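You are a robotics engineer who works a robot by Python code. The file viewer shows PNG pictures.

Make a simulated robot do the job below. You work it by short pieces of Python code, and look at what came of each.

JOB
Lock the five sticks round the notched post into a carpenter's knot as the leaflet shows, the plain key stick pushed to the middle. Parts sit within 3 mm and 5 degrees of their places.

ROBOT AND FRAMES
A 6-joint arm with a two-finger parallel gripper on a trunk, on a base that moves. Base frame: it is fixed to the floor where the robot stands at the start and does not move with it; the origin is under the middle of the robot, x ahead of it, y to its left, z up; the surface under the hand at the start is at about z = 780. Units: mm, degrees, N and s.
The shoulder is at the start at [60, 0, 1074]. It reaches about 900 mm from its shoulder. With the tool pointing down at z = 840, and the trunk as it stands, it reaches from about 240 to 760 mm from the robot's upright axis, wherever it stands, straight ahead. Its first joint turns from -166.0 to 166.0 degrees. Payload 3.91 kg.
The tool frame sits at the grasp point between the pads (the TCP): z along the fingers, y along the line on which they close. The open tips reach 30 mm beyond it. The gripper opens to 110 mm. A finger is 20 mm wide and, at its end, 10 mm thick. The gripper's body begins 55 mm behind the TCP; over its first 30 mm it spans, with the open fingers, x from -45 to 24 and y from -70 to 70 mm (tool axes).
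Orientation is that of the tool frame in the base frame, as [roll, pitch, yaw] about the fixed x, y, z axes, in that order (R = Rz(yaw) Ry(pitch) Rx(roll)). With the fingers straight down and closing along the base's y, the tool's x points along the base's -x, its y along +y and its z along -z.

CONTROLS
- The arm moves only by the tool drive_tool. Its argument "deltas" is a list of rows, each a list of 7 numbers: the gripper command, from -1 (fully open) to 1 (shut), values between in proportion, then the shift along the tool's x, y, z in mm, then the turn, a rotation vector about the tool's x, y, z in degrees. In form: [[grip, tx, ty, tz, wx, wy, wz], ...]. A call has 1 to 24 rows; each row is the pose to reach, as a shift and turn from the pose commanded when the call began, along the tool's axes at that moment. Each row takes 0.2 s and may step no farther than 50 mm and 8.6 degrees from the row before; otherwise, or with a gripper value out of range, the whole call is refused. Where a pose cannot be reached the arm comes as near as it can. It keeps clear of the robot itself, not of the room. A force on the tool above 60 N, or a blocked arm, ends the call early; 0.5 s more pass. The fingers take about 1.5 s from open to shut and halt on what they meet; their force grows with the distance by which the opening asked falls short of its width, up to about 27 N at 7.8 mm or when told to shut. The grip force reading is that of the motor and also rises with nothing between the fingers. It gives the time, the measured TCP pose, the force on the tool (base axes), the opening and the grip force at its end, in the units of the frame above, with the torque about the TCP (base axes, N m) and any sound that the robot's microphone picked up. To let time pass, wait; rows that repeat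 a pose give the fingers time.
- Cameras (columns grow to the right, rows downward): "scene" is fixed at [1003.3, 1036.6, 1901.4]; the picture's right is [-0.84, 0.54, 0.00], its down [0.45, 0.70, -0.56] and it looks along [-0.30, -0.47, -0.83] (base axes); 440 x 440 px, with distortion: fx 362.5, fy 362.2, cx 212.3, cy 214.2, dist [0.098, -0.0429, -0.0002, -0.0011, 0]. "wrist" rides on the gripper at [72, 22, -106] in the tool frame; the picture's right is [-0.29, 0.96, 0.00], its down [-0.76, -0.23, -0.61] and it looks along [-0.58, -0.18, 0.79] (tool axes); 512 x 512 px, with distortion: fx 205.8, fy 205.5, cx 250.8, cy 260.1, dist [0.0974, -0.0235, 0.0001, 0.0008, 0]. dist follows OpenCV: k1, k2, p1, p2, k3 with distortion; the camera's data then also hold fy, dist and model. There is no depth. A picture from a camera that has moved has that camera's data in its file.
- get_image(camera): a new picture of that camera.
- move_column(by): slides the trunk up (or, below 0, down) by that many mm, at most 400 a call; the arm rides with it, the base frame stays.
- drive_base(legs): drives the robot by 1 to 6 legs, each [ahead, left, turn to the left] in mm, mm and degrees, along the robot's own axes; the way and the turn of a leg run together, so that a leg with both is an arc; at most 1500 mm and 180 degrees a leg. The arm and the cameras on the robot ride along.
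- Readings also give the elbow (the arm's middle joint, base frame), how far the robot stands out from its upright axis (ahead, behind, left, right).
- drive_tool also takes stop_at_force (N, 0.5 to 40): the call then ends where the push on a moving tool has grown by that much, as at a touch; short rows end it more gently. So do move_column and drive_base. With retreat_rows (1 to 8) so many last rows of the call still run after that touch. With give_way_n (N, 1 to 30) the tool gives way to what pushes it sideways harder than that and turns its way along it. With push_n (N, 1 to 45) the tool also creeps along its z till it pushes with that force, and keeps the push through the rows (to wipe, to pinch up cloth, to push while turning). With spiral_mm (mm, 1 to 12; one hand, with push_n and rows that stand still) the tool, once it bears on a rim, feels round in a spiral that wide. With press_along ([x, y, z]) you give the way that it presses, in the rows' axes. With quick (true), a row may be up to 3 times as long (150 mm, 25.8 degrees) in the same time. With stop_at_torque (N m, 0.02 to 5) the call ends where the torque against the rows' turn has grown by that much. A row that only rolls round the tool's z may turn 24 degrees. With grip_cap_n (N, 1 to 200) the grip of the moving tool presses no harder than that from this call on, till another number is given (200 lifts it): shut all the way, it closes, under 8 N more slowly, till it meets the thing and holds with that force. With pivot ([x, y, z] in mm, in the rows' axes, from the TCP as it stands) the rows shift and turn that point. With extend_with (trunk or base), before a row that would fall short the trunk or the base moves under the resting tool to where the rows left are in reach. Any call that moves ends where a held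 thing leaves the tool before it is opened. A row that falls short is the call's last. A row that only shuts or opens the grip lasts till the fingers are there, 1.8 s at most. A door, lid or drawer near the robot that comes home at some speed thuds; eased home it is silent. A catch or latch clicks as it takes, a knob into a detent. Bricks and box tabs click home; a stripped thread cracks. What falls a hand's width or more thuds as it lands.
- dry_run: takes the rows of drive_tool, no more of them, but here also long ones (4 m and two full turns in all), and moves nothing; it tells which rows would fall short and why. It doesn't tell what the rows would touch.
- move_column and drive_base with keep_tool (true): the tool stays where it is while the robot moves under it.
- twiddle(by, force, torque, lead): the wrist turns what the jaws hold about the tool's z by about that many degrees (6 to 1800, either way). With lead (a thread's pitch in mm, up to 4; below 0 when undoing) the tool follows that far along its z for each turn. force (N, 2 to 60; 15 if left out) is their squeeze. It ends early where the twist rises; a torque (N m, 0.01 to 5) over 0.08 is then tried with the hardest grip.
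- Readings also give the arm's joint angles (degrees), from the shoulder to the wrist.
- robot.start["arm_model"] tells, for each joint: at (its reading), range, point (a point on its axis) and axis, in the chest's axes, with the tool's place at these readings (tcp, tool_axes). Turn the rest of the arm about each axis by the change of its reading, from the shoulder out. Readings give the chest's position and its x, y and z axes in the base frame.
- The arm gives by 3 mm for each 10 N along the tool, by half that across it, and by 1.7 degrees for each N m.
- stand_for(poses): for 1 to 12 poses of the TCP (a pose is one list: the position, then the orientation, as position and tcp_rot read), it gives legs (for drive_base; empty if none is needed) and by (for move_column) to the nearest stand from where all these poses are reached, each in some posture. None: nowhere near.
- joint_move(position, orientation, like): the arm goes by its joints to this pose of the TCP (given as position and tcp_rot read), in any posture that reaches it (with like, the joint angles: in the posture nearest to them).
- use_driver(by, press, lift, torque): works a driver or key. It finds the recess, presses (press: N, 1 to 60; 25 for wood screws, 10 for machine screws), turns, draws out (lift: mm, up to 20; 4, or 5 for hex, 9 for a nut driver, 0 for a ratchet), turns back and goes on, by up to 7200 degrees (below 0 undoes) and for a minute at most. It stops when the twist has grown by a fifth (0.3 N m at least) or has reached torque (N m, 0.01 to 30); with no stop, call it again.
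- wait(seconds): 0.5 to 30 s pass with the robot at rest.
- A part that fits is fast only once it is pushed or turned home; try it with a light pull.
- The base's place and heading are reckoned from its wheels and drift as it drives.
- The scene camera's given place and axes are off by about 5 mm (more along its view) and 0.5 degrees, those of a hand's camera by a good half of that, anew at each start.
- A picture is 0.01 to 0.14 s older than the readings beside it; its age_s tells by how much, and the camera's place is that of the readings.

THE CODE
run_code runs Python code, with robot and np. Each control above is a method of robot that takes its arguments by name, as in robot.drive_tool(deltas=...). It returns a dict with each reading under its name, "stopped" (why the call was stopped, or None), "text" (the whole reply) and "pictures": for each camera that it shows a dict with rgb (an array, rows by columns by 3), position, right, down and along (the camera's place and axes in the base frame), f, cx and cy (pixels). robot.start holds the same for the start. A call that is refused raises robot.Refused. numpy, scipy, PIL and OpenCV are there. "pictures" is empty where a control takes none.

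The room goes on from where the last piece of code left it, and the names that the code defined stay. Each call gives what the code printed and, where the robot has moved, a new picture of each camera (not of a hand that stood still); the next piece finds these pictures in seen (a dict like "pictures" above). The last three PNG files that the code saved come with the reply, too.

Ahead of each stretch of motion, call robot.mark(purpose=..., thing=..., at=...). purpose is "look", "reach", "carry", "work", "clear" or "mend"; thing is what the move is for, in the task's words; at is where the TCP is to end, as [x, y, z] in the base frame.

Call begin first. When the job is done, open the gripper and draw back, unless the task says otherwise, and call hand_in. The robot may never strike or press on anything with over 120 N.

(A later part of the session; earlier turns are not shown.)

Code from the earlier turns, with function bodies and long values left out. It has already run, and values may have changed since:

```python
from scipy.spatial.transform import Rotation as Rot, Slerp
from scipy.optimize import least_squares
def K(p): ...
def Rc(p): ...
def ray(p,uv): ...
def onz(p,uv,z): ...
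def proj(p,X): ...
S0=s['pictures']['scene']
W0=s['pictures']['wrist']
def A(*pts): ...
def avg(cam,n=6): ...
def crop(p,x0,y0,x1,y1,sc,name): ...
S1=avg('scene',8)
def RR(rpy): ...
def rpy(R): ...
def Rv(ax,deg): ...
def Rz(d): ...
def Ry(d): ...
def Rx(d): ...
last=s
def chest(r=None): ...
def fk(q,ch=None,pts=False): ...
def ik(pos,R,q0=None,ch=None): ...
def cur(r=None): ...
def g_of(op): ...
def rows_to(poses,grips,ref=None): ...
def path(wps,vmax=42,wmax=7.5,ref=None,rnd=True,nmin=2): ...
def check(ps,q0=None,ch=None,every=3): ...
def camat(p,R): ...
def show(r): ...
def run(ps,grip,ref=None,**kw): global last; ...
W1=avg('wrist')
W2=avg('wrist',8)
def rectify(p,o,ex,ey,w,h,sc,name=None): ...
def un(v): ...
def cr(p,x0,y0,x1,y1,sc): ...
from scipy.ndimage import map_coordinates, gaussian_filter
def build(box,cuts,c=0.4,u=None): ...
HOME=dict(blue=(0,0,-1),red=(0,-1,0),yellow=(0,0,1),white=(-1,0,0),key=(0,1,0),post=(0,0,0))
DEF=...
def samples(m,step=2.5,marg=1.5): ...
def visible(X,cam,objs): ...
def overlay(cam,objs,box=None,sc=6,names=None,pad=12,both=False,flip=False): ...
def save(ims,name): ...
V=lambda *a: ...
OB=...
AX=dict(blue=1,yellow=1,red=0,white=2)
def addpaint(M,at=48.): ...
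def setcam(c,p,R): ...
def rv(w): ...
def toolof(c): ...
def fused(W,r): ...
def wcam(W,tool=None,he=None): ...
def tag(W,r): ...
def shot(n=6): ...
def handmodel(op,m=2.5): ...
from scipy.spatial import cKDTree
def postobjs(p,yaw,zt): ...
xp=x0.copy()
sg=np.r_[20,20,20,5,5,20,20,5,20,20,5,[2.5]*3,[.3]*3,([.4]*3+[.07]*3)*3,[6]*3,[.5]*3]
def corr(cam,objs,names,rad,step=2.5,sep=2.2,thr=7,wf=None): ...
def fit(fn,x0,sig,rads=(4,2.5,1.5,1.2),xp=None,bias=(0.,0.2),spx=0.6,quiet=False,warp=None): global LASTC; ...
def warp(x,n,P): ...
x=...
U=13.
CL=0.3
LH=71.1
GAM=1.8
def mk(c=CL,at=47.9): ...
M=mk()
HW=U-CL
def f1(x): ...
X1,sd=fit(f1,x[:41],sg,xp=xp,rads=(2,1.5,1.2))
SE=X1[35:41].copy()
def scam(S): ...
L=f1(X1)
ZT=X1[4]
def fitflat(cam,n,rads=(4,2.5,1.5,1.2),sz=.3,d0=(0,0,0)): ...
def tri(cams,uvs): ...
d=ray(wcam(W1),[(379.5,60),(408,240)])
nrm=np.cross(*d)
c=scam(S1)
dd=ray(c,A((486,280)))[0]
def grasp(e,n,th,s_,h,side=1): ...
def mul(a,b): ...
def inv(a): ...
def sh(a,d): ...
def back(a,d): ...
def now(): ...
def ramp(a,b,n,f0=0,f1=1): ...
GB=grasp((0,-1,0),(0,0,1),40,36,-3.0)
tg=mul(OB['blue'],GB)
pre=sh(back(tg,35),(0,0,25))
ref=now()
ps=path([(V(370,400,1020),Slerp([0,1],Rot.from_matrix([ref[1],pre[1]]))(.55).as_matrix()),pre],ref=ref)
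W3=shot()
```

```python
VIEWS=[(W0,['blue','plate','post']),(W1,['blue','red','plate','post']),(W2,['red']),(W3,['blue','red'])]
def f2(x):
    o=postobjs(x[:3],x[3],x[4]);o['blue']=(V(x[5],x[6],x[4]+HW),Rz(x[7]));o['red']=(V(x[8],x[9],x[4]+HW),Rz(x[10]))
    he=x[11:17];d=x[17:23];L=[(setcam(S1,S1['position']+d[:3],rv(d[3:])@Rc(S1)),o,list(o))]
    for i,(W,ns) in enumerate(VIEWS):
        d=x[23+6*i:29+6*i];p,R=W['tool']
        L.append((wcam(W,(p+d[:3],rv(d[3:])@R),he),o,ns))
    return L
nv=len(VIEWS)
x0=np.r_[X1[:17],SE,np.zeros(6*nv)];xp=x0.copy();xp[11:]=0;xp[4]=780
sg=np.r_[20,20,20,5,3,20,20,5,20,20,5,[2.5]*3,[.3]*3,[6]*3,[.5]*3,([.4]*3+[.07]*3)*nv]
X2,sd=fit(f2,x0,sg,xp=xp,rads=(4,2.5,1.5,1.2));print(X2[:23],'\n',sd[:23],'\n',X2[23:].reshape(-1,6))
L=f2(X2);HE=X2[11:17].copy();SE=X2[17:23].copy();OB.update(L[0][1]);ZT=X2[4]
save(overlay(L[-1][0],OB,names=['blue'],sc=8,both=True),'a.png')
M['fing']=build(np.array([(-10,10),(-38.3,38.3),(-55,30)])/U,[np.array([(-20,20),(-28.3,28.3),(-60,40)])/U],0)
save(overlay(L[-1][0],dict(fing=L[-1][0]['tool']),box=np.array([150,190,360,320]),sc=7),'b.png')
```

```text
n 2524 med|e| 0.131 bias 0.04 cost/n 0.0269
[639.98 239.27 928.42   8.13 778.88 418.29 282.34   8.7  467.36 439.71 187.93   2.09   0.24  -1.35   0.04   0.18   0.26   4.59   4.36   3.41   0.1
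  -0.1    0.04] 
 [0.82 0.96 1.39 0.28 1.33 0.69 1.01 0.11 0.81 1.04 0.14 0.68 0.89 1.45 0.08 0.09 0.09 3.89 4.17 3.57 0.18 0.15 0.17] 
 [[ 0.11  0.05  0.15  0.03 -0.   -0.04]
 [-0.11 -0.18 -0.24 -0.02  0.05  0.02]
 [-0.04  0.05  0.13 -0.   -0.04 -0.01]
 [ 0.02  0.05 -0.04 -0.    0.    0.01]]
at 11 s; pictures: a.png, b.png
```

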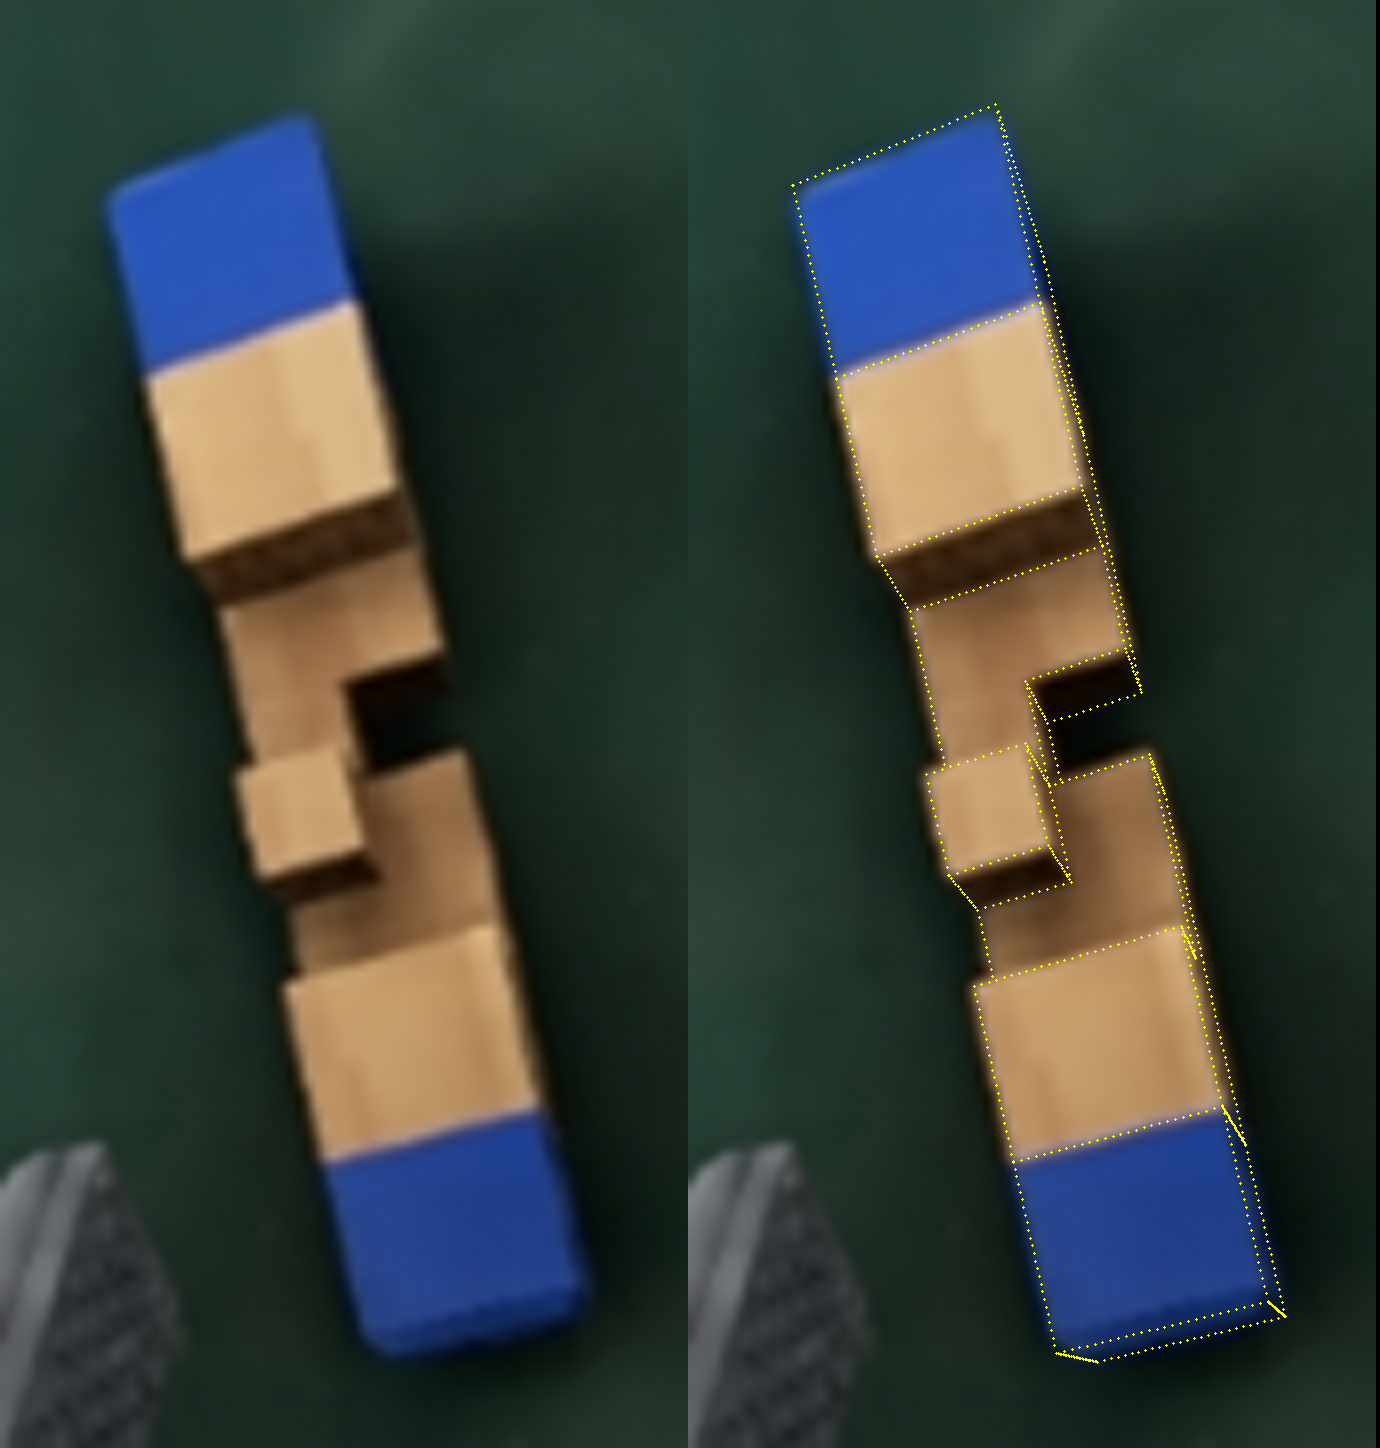

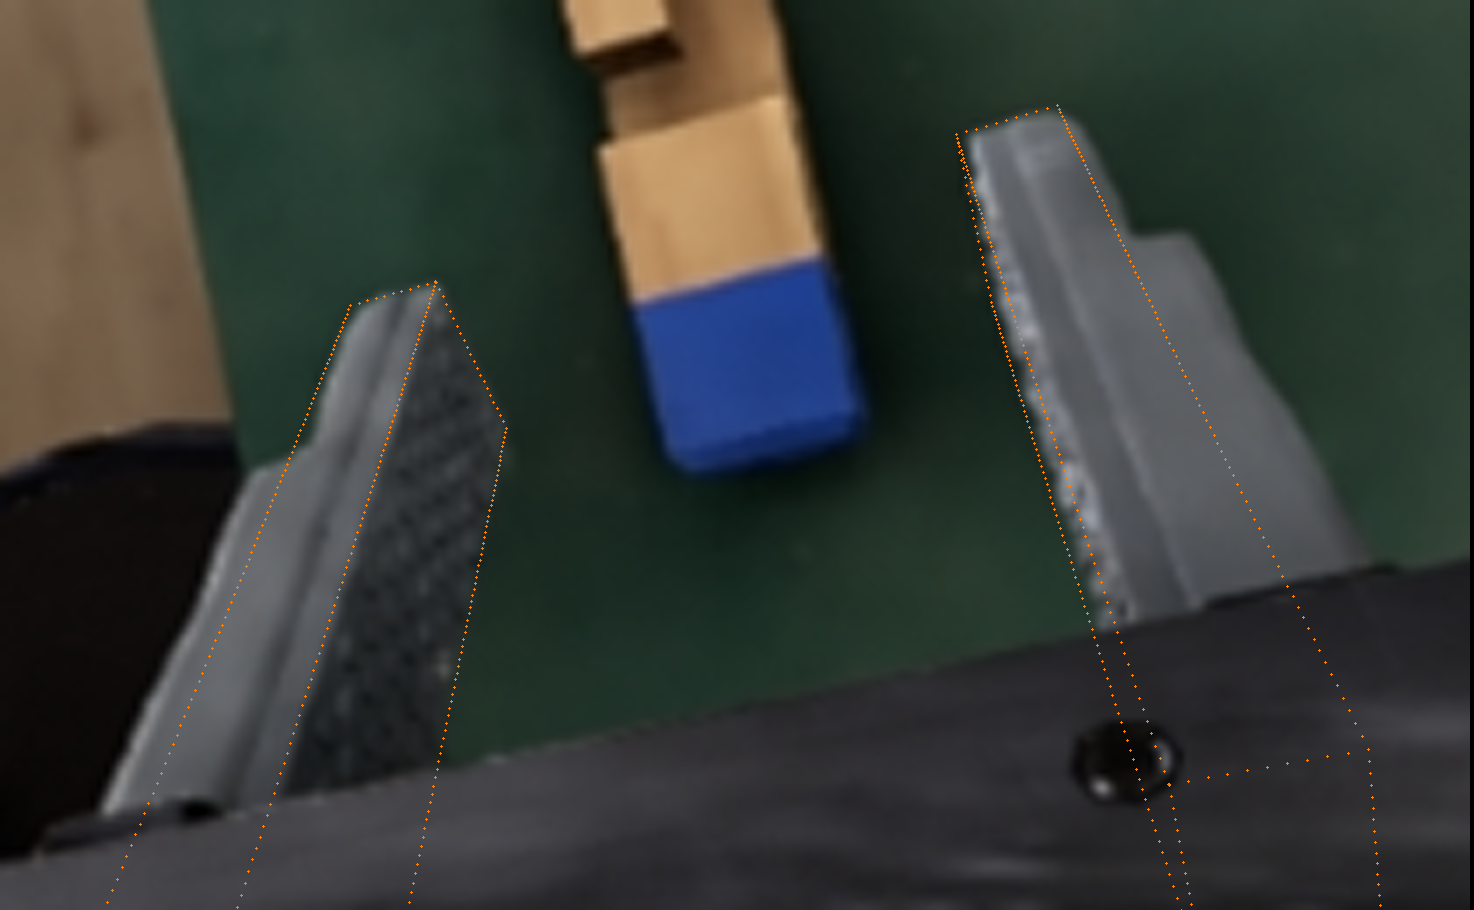

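```python
tg=mul(OB['blue'],GB);tg=(tg[0]-0.4*tg[1][:,1]+V(0,0,.7),tg[1])
ref=W3['tool']
robot.mark(purpose='reach',thing='blue stick',at=tg[0].tolist())
ps=path([tg],ref=ref,vmax=18)
run(ps+[tg],ramp(56,40,len(ps))+[1],ref=ref);CMD=tg
W4=shot();print(tg[0],W4['tool'][0])
save(overlay(wcam(W4),OB,names=['blue'],sc=6,both=True),'a.png')
```

```text
t 12.8 pos [426.1, 227.1, 813.4] rot [-179.7, -40.0, 98.4] F [-0.4, 0.0, 0.3] T [0.02, 0.01, 0.03] op 25.2 gf 27.1 stop None q [-14.0, 58.1, 0.0, 98.8, 68.9, 43.3, 35.0] chest [0.5, 1.1, 1073.3] []
[426.26 227.64 812.26] [426.16 227.31 813.88]
at 13 s; pictures: scene, wrist, a.png
```

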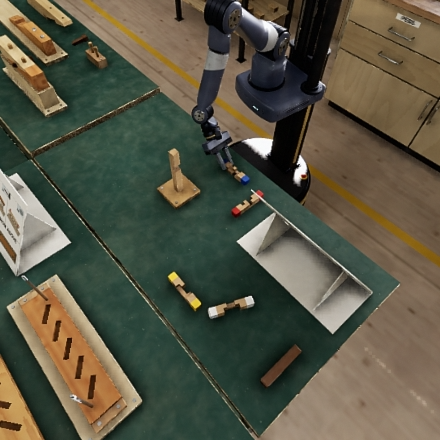

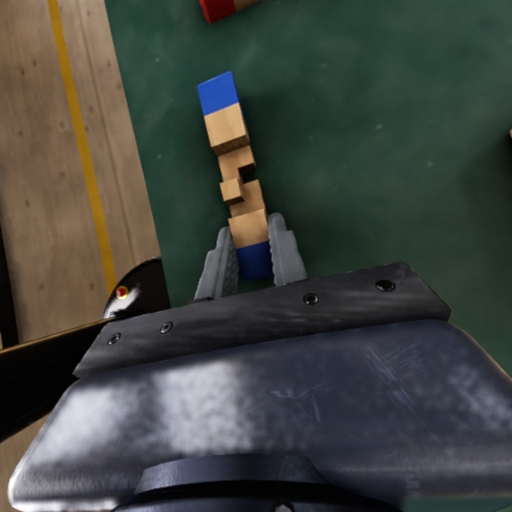

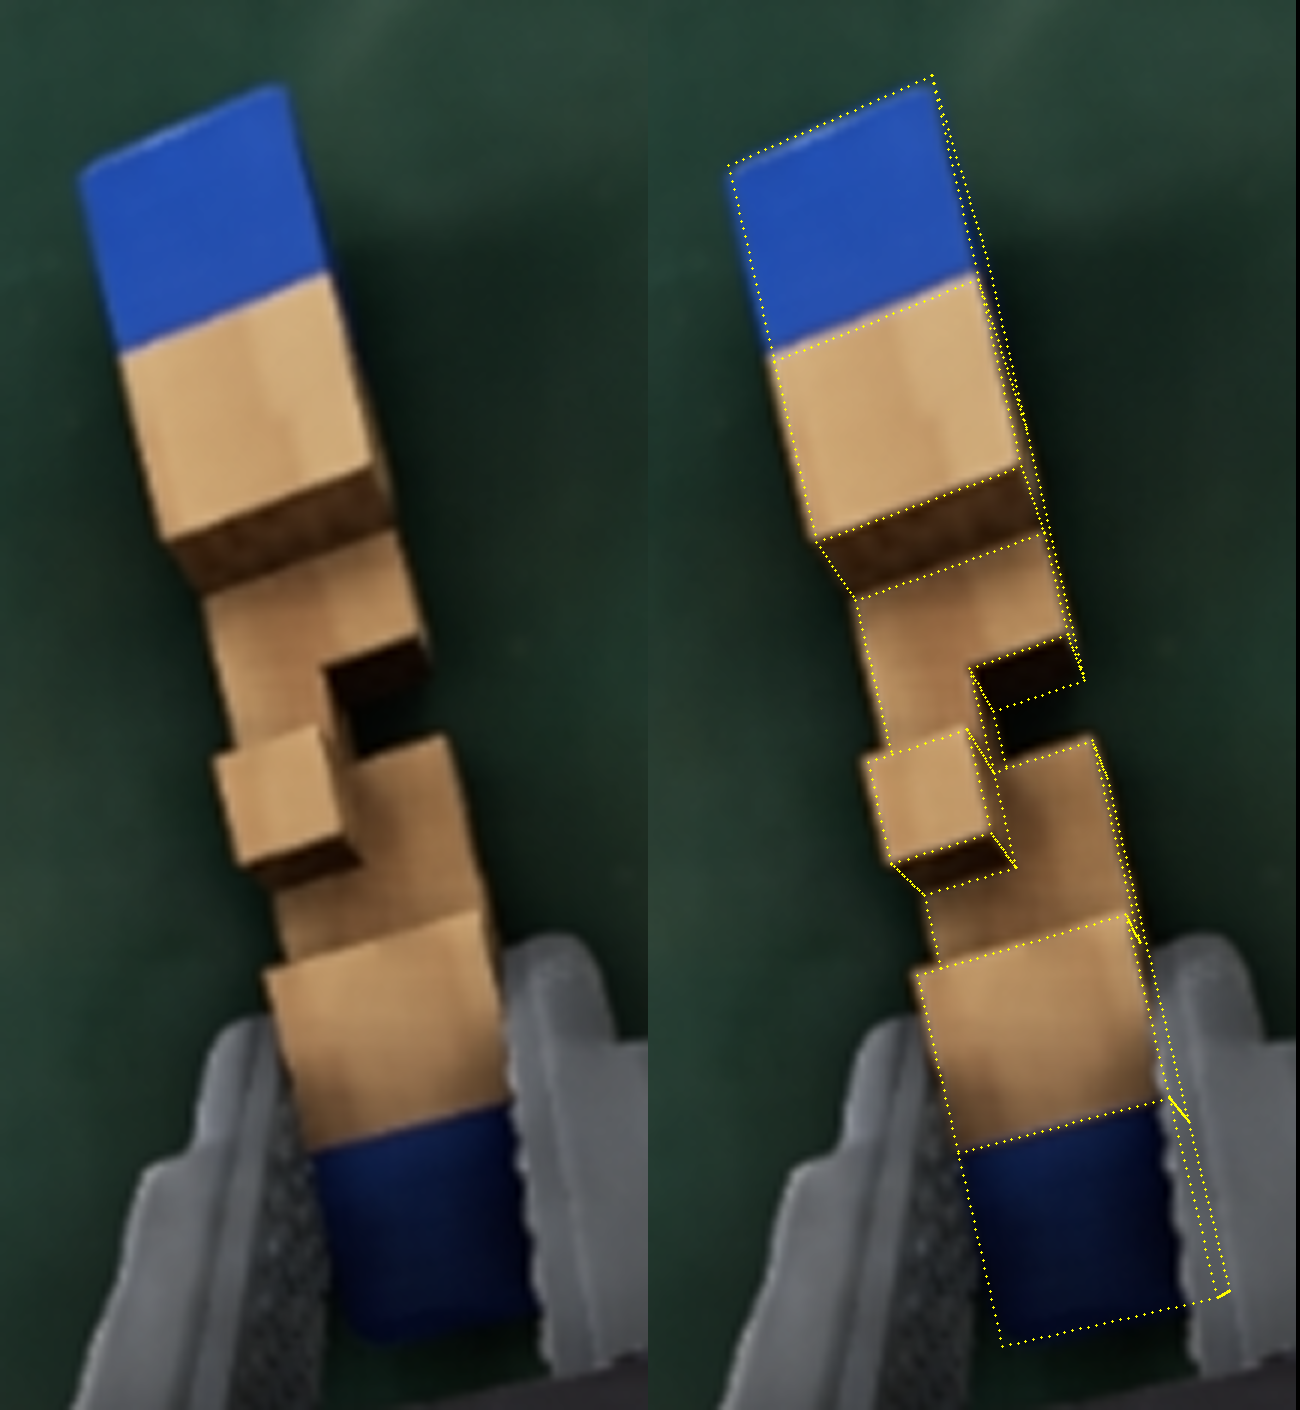

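```python
def home(n,d=(0,0,0)): return mul(OB['post'],(V(*HOME[n])*U+V(*d),np.eye(3)))
INH=mul(inv(W4['tool']),OB['blue'])   # part in tool
def toolfor(P): return mul(P,inv(INH))
robot.mark(purpose='carry',thing='blue stick',at=toolfor(home('blue'))[0].tolist())
t1=toolfor(home('blue',(-65,0,0)))
ps=path([sh(CMD,(5,0,55)),sh(t1,(-60,0,-5)),t1],ref=CMD,vmax=32);check(ps)
run(ps,1,ref=CMD);CMD=t1
W5=shot();print(t1[0],W5['tool'][0])
OB['blue0']=OB['blue'];B0=OB.pop('blue0');OB['blue']=mul(W5['tool'],INH)
save(overlay(wcam(W5),OB,names=['blue','post'],sc=4,both=True),'a.png')
```

```text
0 [427. 228. 822.] [-14.  57.   0.  99.  68.  44.  36.] 0.0 elbow [ 340.   71. 1298.] wrist [447.  97. 980.]
3 [457. 213. 886.] [-11.  49.   0.  96.  57.  50.  49.] 0.0 elbow [ 311.   50. 1335.] wrist [ 477.   82. 1043.]
6 [524. 179. 928.] [-6. 49.  0. 83. 48. 60. 59.] 0.0 elbow [ 315.   26. 1334.] wrist [ 543.   49. 1086.]
9 [583. 175. 938.] [-5. 55.  0. 69. 44. 67. 65.] 0.0 elbow [ 340.   23. 1307.] wrist [ 602.   45. 1095.]
t 15.0 pos [571.1, 173.6, 939.7] rot [-179.4, -39.8, 97.9] F [0.1, 0.2, -0.3] T [0.02, -0.01, -0.01] op 0.0 gf 21.6 stop stopped in row 9: the held thing left the tool; the commanded pose is now the measured one q [-4.8, 53.3, 0.0, 72.0, 44.4, 65.9, 63.7] chest [0.9, 0.9, 1073.3] []
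[582.96 174.96 937.72] [570.3  174.77 939.12]
at 15 s; pictures: scene, wrist
```

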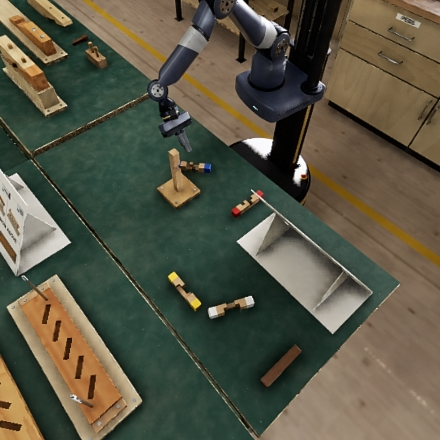

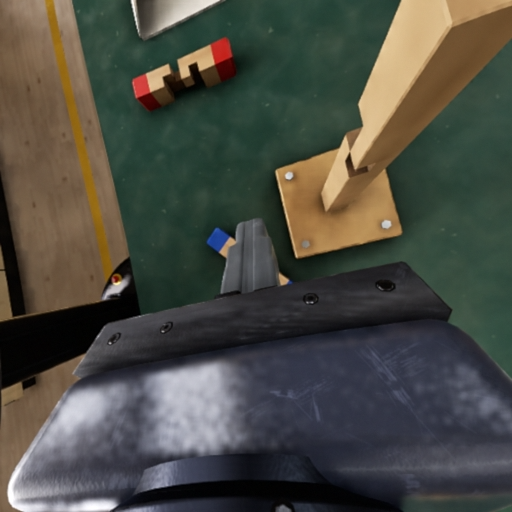

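```python
print(last['text'])
S3=avg('scene');W5=shot()
save([cr(S3,150,100,240,215,9),cr(W5,180,130,420,310,4)],'a.png')
```

```text
t: 15.0
position: [571.1, 173.6, 939.7]
tcp_rot: [-179.4, -39.8, 97.9]
contact_force: [0.1, 0.2, -0.3]
ft_torque: [0.02, -0.01, -0.01]
opening: 0.0
grip_force: 21.6
joint angles: [-4.8, 53.3, 0.0, 72.0, 44.4, 65.9, 63.7]
elbow: [333.7, 22.7, 1314.1]
joints allow a turn about the tool's z of: [100.0, -230.0]
trunk travel left (down, up): [-514.0, 76.0]
robot x, y, heading: [1.0, 3.9, 0.0]
stands out: [643.0, 296.0, 296.0, 296.0]
chest position: [0.9, 0.9, 1073.3]
chest axes: [[1.0, 0.0, -0.0012], [0.0, 1.0, -0.0006], [0.0012, 0.0006, 1.0]]
stopped in row 9: the held thing left the tool; the commanded pose is now the measured one
at 15 s; pictures: a.png
```

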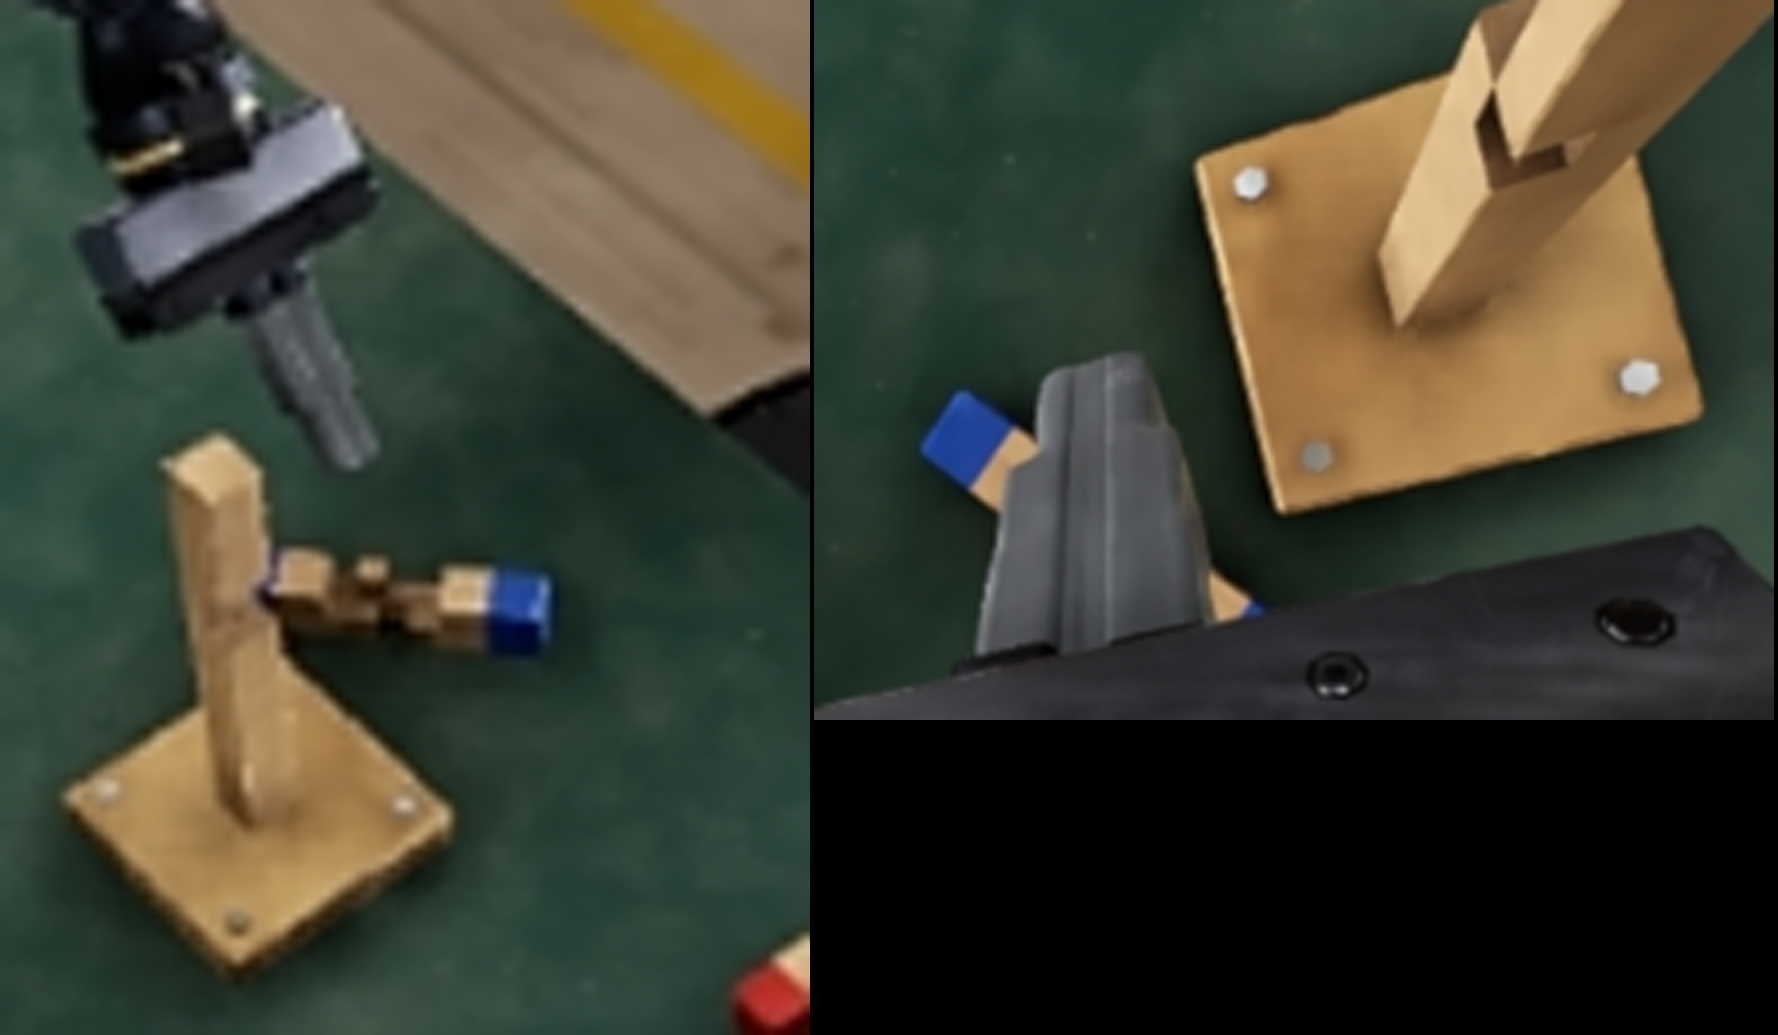

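```python
LH=71.3;CH=1.6
def mk2(c=CL,at=48.1):
    M=mk(c,at)
    for n in DEF:
        a=dict(AX,post=2,key=0)[n];E=[]
        for e in M[n]['edges']:
            e=e.copy()
            if np.all(np.abs(np.abs(e[:,a])-LH)<.01) and e[0,a]==e[1,a]:
                if n in('key',):
                    e2=e.copy();e2[:,a]=np.sign(e[0,a])*(LH-CH);E.append(e2)
                continue
            E.append(e)
        M[n]['edges']=np.array(E)
    return M
M=mk2()
e=onz(wcam(W5),[(180+(942-814)/4,130+420/4)],ZT+25)[0];print(e)
OB['blue']=(V(e[0],e[1],ZT+HW)-Rz(53)@V(0,71,0),Rz(53))
p,R=OB['blue']
def f(x):
    o=dict(OB);o['blue']=(p+x[:3],rv(x[3:6])@R);return [(wcam(W5),o,['blue']),(scam(S3),o,['blue'])]
x,sd=fit(f,np.zeros(6),[15,15,10,3,3,8]);print(x,sd);OB['blue']=f(x)[0][1]['blue'];print(OB['blue'][0],rpy(OB['blue'][1]))
def f(x):
    o=dict(OB);o.update(postobjs(x[:3],x[3],x[4]));return [(wcam(W5),o,['post','plate'])]
x,sd=fit(f,X2[:5],[5,5,5,2,5]);print(x,X2[:5],sd)
o=f(x)[0][1]
save([overlay(scam(S3),o,names=['blue','post'],sc=9),overlay(wcam(W5),o,names=['blue','post','plate'],sc=4)],'a.png')
```

```text
[491.77 215.32 803.88]
n 132 med|e| 0.110 bias -0.02 cost/n 0.0109
[-3.23 -4.82 -1.08  0.01  0.52 -4.32] [1.54 1.87 2.59 2.47 2.25 1.87]
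[545.24 167.77 790.5 ] [ 0.41  0.32 48.68]
n 520 med|e| 0.185 bias -0.07 cost/n 0.0619
[638.75 239.63 927.64   7.9  782.16] [639.98 239.27 928.42   8.13 778.88] [0.1  0.14 0.37 0.09 0.47]
at 15 s; pictures: a.png
```

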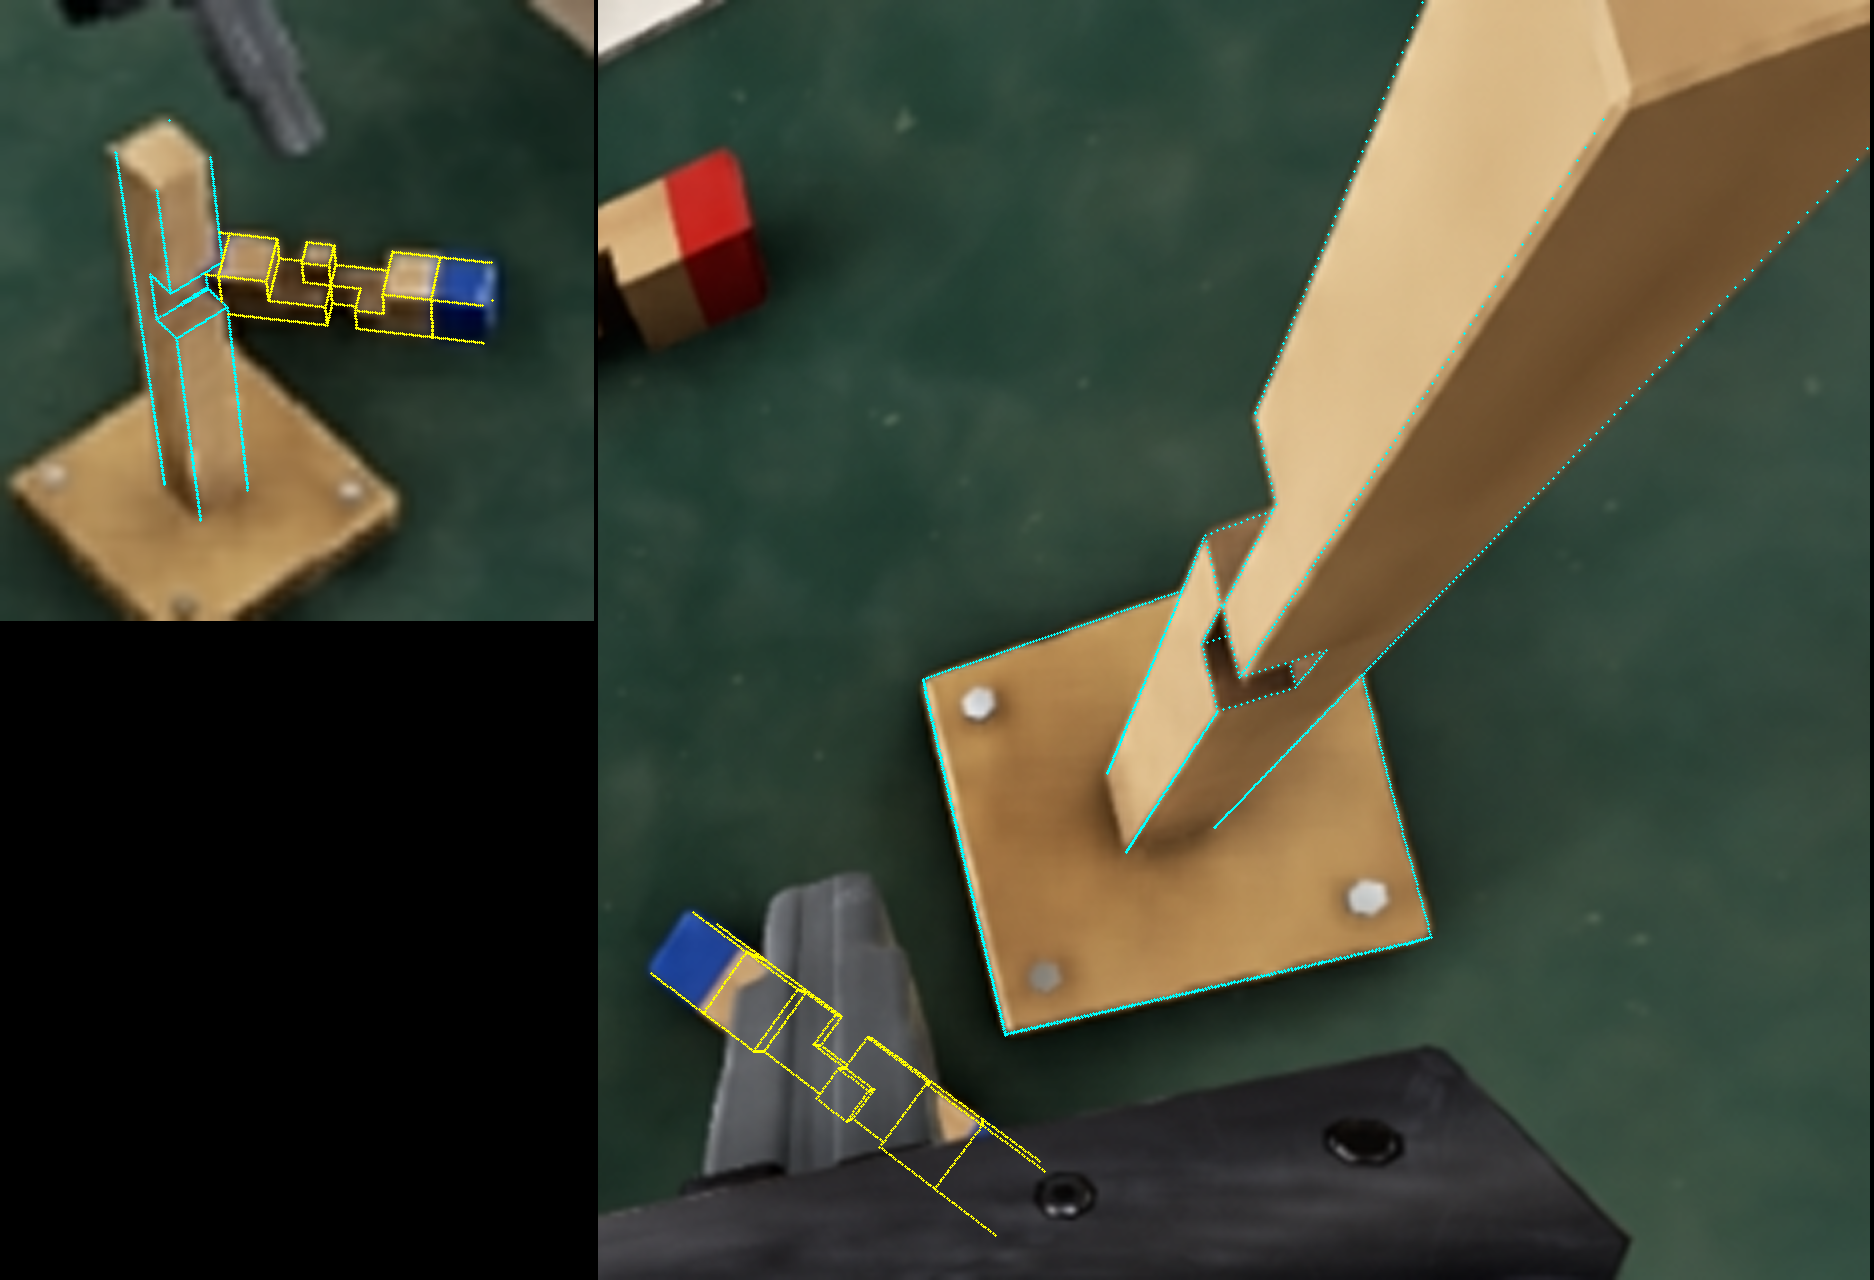

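```python
OB['blue']=(V(545.2,167.8,ZT+HW),Rz(48.7))
GB=grasp((0,-1,0),(0,0,1),40,30,-4.6)
tg=mul(OB['blue'],GB);pre=sh(back(tg,20),(0,0,22))
ref=W5['tool']
robot.mark(purpose='mend',thing='blue stick',at=tg[0].tolist())
ps=path([pre],ref=ref,vmax=22,wmax=6);check(ps)
run(ps,ramp(0,44,len(ps),0,.7),ref=ref);CMD=pre
W6=shot();print(pre[0],W6['tool'][0])
OB['blue']=fitflat(wcam(W6),'blue',sz=3)
save(overlay(wcam(W6),OB,box=np.array([130,20,512,310]),sc=4),'a.png')
```

```text
0 [571. 172. 935.] [-5. 54.  0. 71. 44. 67. 63.] 0.0 elbow [ 338.   23. 1310.] wrist [ 596.   43. 1092.]
3 [580. 154. 900.] [-4. 63.  0. 60. 37. 78. 53.] 0.0 elbow [ 372.   20. 1264.] wrist [ 637.   36. 1057.]
6 [589. 134. 861.] [-3. 73.  0. 46. 30. 89. 43.] 0.0 elbow [ 400.   21. 1209.] wrist [ 678.   37. 1018.]
8 [592. 127. 847.] [-4. 77.  0. 41. 27. 93. 39.] 0.0 elbow [ 407.   22. 1187.] wrist [ 691.   40. 1004.]
t 17.1 pos [592.6, 126.0, 847.6] rot [-179.9, -40.0, 138.5] F [-0.7, 0.4, 0.4] T [0.01, 0.01, -0.02] op 44.6 gf 0.0 stop None q [-3.5, 76.5, 0.0, 41.3, 27.0, 92.6, 38.7] chest [0.0, 1.0, 1075.2] []
[591.88 126.79 847.28] [591.22 126.06 848.34]
n 148 med|e| 0.084 bias 0.08 cost/n 0.0193
blue [543.41 168.27 792.12] [ 0.    0.   48.69] d [-1.79  0.47  0.54 -0.01] [0.18 0.1  0.37 0.1 ]
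at 17 s; pictures: scene, wrist, a.png
```

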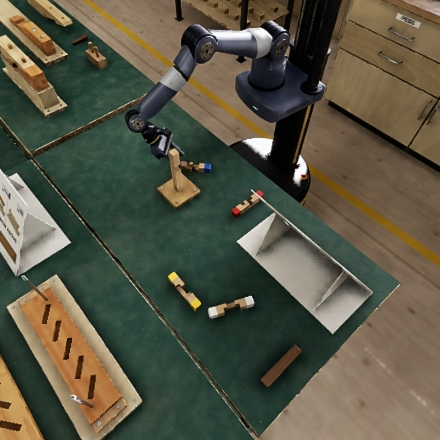

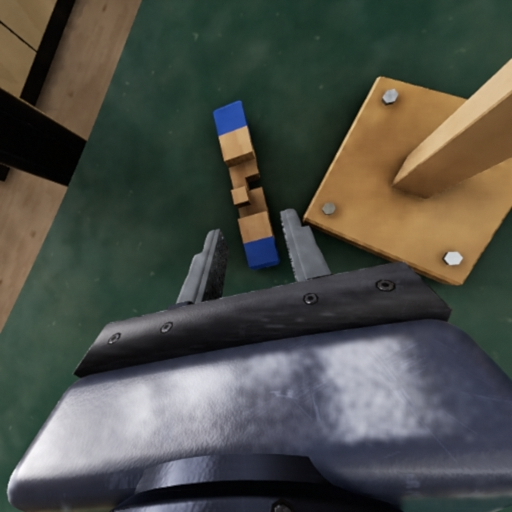

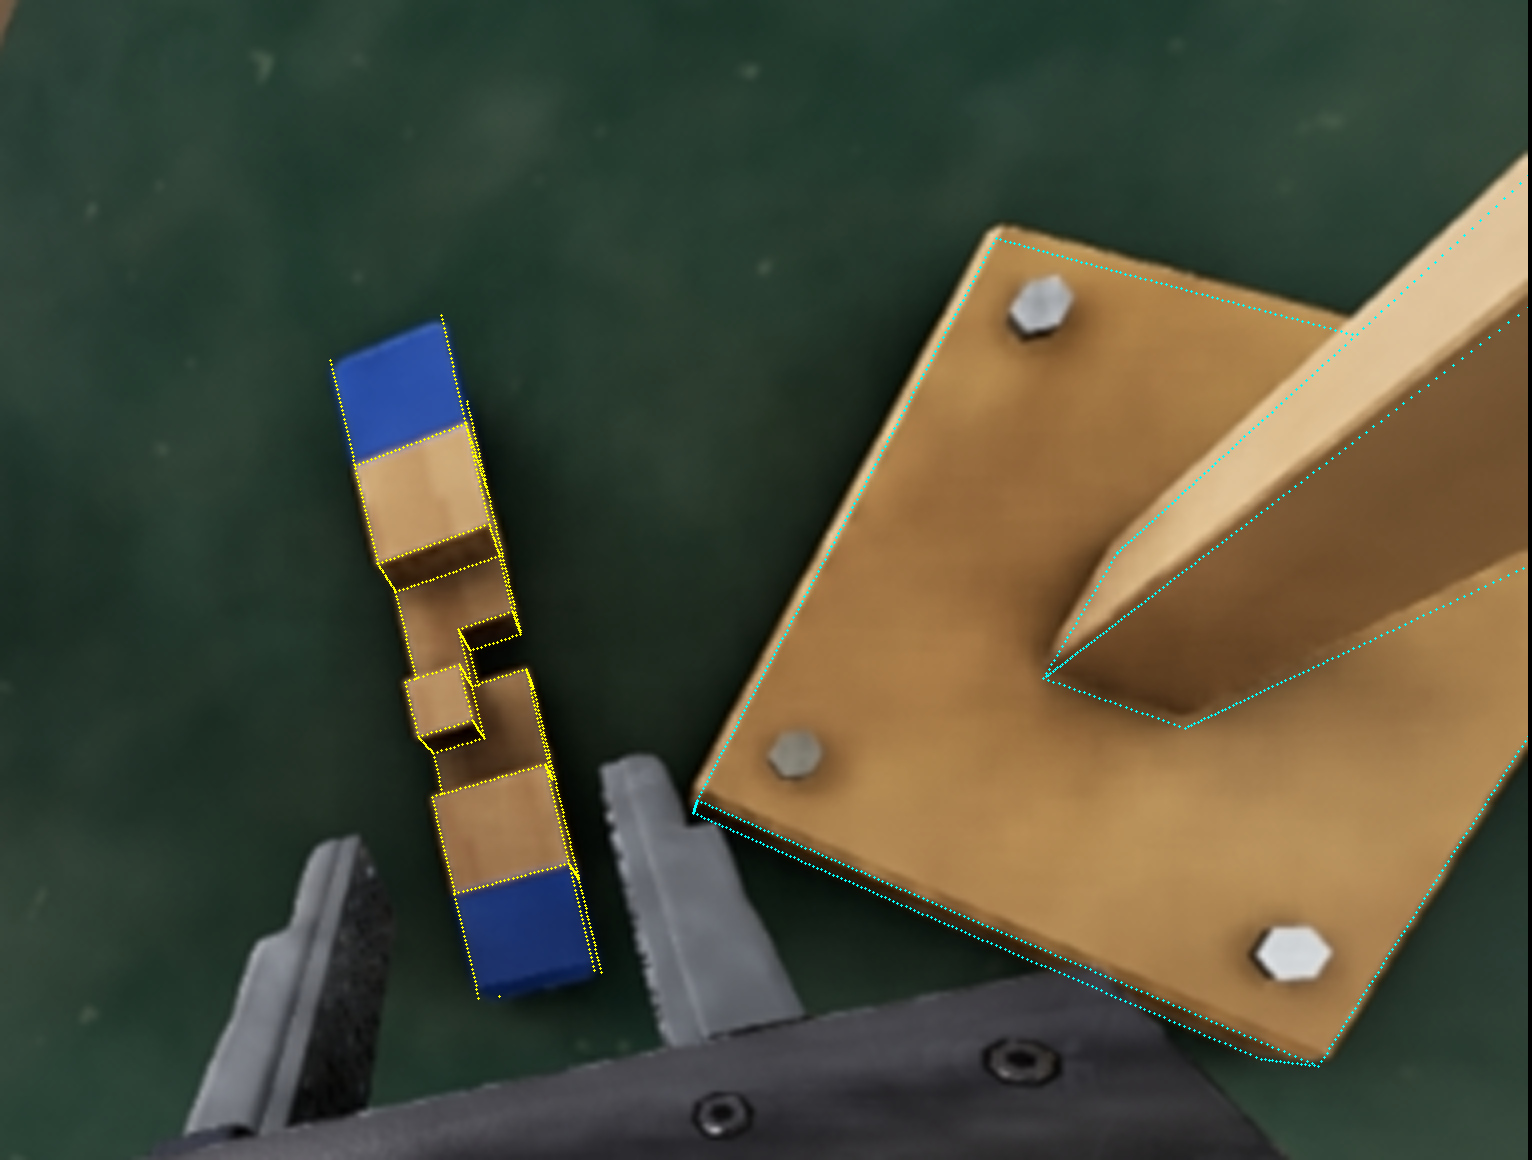

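```python
tg=mul(OB['blue'],GB);tg=(tg[0]-0.4*tg[1][:,1],tg[1])
ref=W6['tool']
robot.mark(purpose='mend',thing='blue stick',at=tg[0].tolist())
ps=path([tg],ref=ref,vmax=14)
run(ps+[tg],ramp(44,40,len(ps))+[1],ref=ref);CMD=tg
W7=shot();print(tg[0],W7['tool'][0])
def fithand(W,n,I0,rads=(4,2.5,1.5,1.2),sig=(5,5,5,4,4,4)):
    c=wcam(W);T=c['tool']
    def f(x): return [(c,{n:mul(T,mul(I0,(x[:3],rv(x[3:]))))},[n])]
    x,sd=fit(f,np.zeros(6),list(sig),rads=rads);print(n,'in hand d',x,'sd',sd);return mul(I0,(x[:3],rv(x[3:])))
I7=fithand(W7,'blue',inv(GB))
t1=sh(CMD,(-3,0,18));run(path([t1],ref=CMD,vmax=10),1,ref=CMD);CMD=t1
W8=shot();I8=fithand(W8,'blue',I7)
save([overlay(wcam(W7),dict(blue=mul(W7['tool'],I7)),sc=5,pad=25),overlay(wcam(W8),dict(blue=mul(W8['tool'],I8)),sc=5,pad=25)],'a.png')
```

```text
t 19.1 pos [580.6, 135.7, 809.4] rot [180.0, -40.0, 139.0] F [1.9, 0.3, 2.7] T [0.06, -0.04, -0.04] op 25.5 gf 27.3 stop None q [-4.5, 79.4, 0.0, 42.6, 27.4, 88.7, 37.2] chest [-0.2, 1.1, 1075.2] []
[580.16 135.43 810.5 ] [580.78 136.14 810.45]
n 129 med|e| 0.094 bias 0.10 cost/n 0.0263
blue in hand d [ 0.36 -0.09  0.13 -0.2   0.22  0.11] sd [0.16 0.29 0.58 0.44 0.56 0.16]
t 20.2 pos [578.4, 136.5, 826.8] rot [-179.8, -40.0, 138.8] F [0.3, 0.1, -0.3] T [0.01, -0.03, -0.03] op 25.3 gf 27.4 stop None q [-4.6, 76.9, 0.0, 44.7, 27.3, 89.1, 37.5] chest [-0.2, 1.1, 1075.2] []
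n 137 med|e| 0.094 bias 0.11 cost/n 0.0262
blue in hand d [-0.02  0.01 -0.01  0.01 -0.01 -0.03] sd [0.15 0.29 0.57 0.44 0.55 0.16]
at 20 s; pictures: scene, wrist, a.png
```

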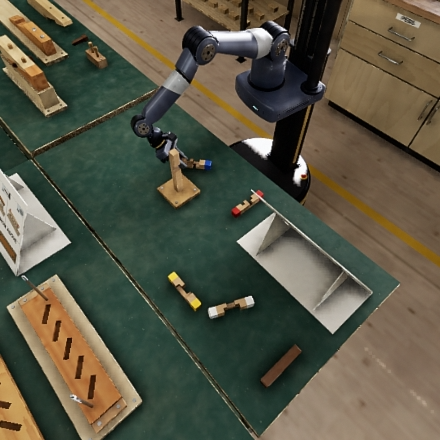

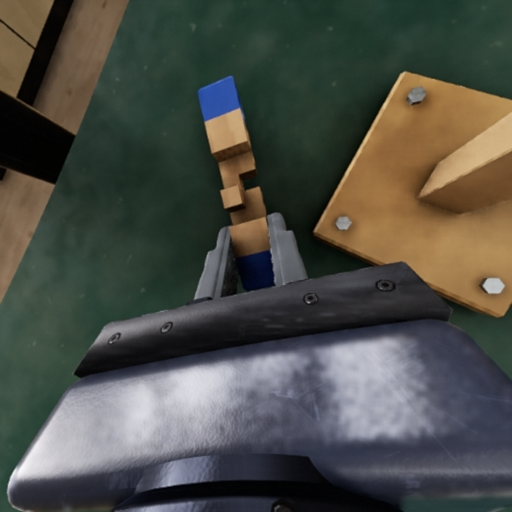

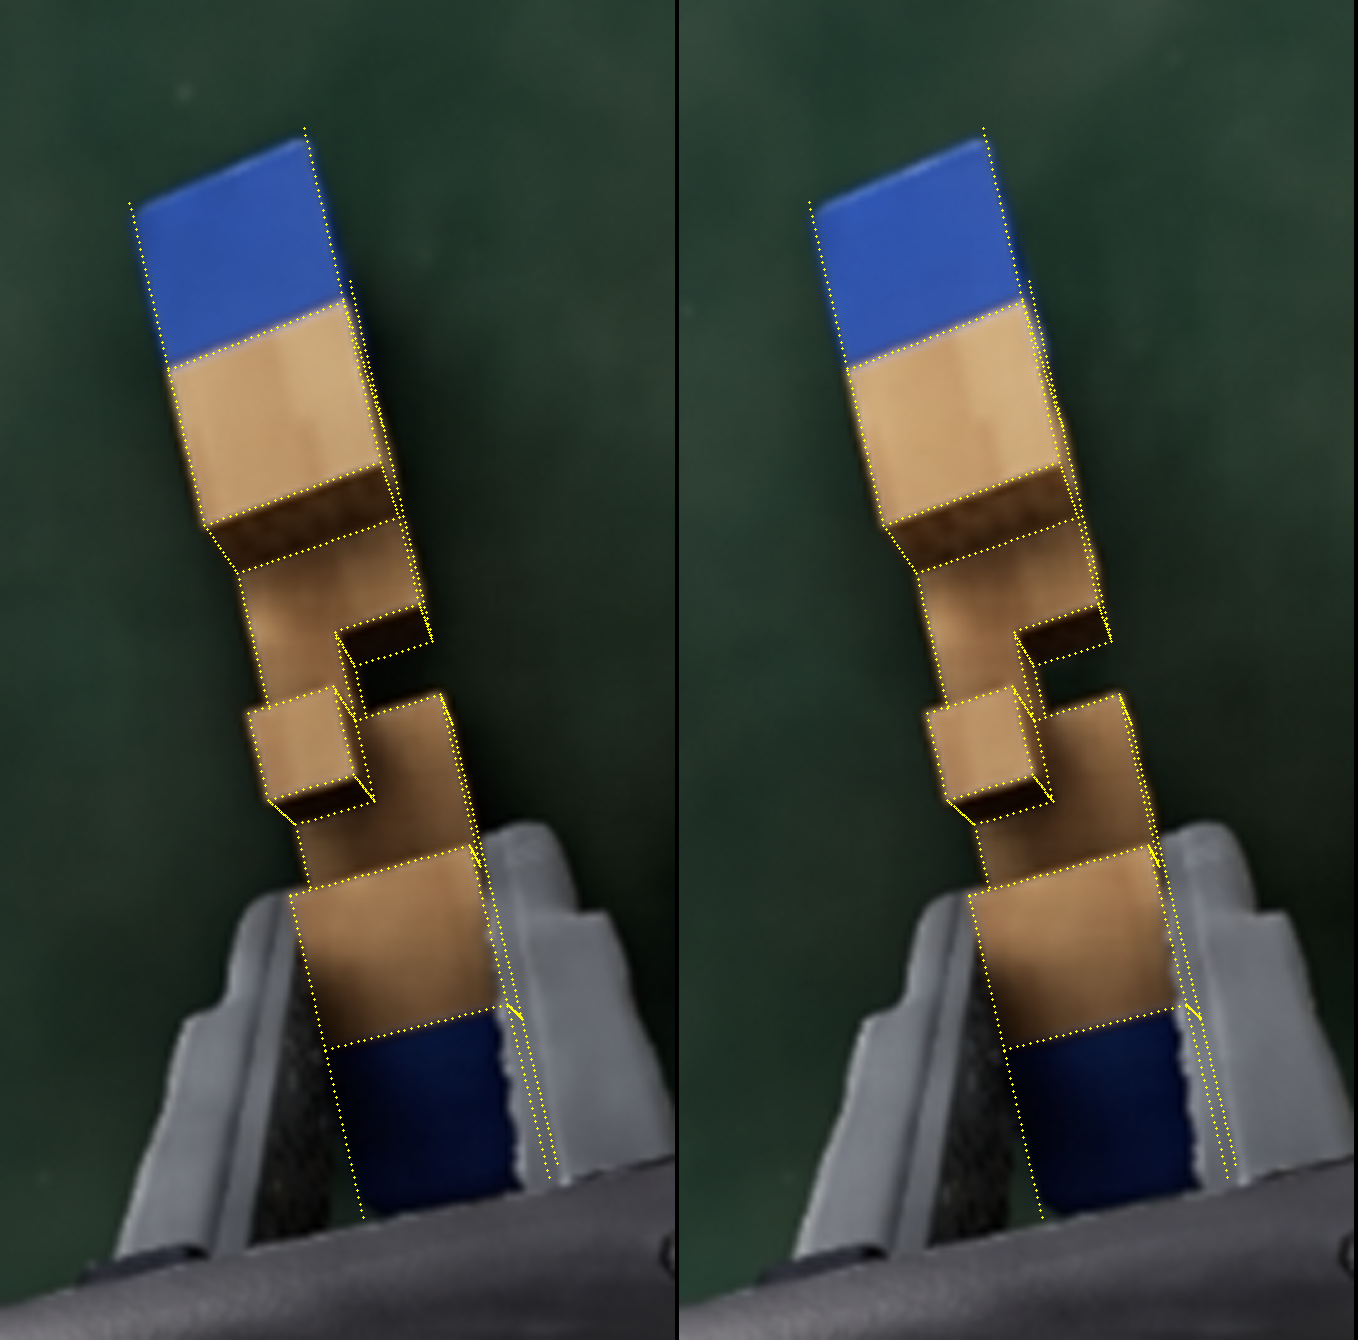

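```python
Rb=W7['tool'][1]@I7[1];print(rpy(Rb))
INH=(I7[0],W7['tool'][1].T@Rz(rpy(Rb)[2]))
INH=fithand(W8,'blue',INH,rads=(1.5,1.2),sig=(5,5,5,.07,.2,1))
robot.mark(purpose='carry',thing='blue stick',at=toolfor(home('blue'))[0].tolist())
t1=toolfor(home('blue',(-50,0,0)))
ps=path([t1],ref=CMD,vmax=22,wmax=6);check(ps)
run(ps,1,ref=CMD);CMD=t1
W9=shot();print(t1[0],W9['tool'][0])
OB['blue']=mul(W9['tool'],INH)
save(overlay(wcam(W9),OB,box=np.array([170,0,470,300]),names=['blue','post'],sc=4.5),'a.png')
```

```text
[-0.14  0.22 49.07]
n 133 med|e| 0.097 bias 0.11 cost/n 0.0277
blue in hand d [-0.03  0.08 -0.16 -0.    0.02 -0.07] sd [0.11 0.14 0.26 0.07 0.19 0.12]
0 [578. 138. 834.] [-4. 76.  0. 46. 28. 88. 39.] 0.0 elbow [ 405.   27. 1193.] wrist [674.  47. 991.]
3 [586. 156. 874.] [-4. 69.  0. 54. 35. 81. 50.] 0.0 elbow [ 387.   24. 1236.] wrist [ 654.   43. 1031.]
6 [594. 176. 918.] [-5. 60.  0. 62. 42. 71. 61.] 0.0 elbow [ 360.   26. 1281.] wrist [ 627.   48. 1075.]
8 [597. 183. 934.] [-5. 57.  0. 65. 44. 67. 66.] 0.0 elbow [ 349.   28. 1296.] wrist [ 616.   53. 1091.]
t 22.4 pos [598.9, 183.6, 933.1] rot [179.7, -40.1, 98.6] F [-1.1, 0.4, 0.0] T [-0.04, -0.03, 0.02] op 25.3 gf 27.0 stop None q [-5.4, 57.3, 0.0, 65.2, 44.2, 67.4, 65.5] chest [-0.4, 1.1, 1075.2] []
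[597.09 183.34 933.78] [597.62 183.78 933.44]
at 22 s; pictures: scene, wrist, a.png
```

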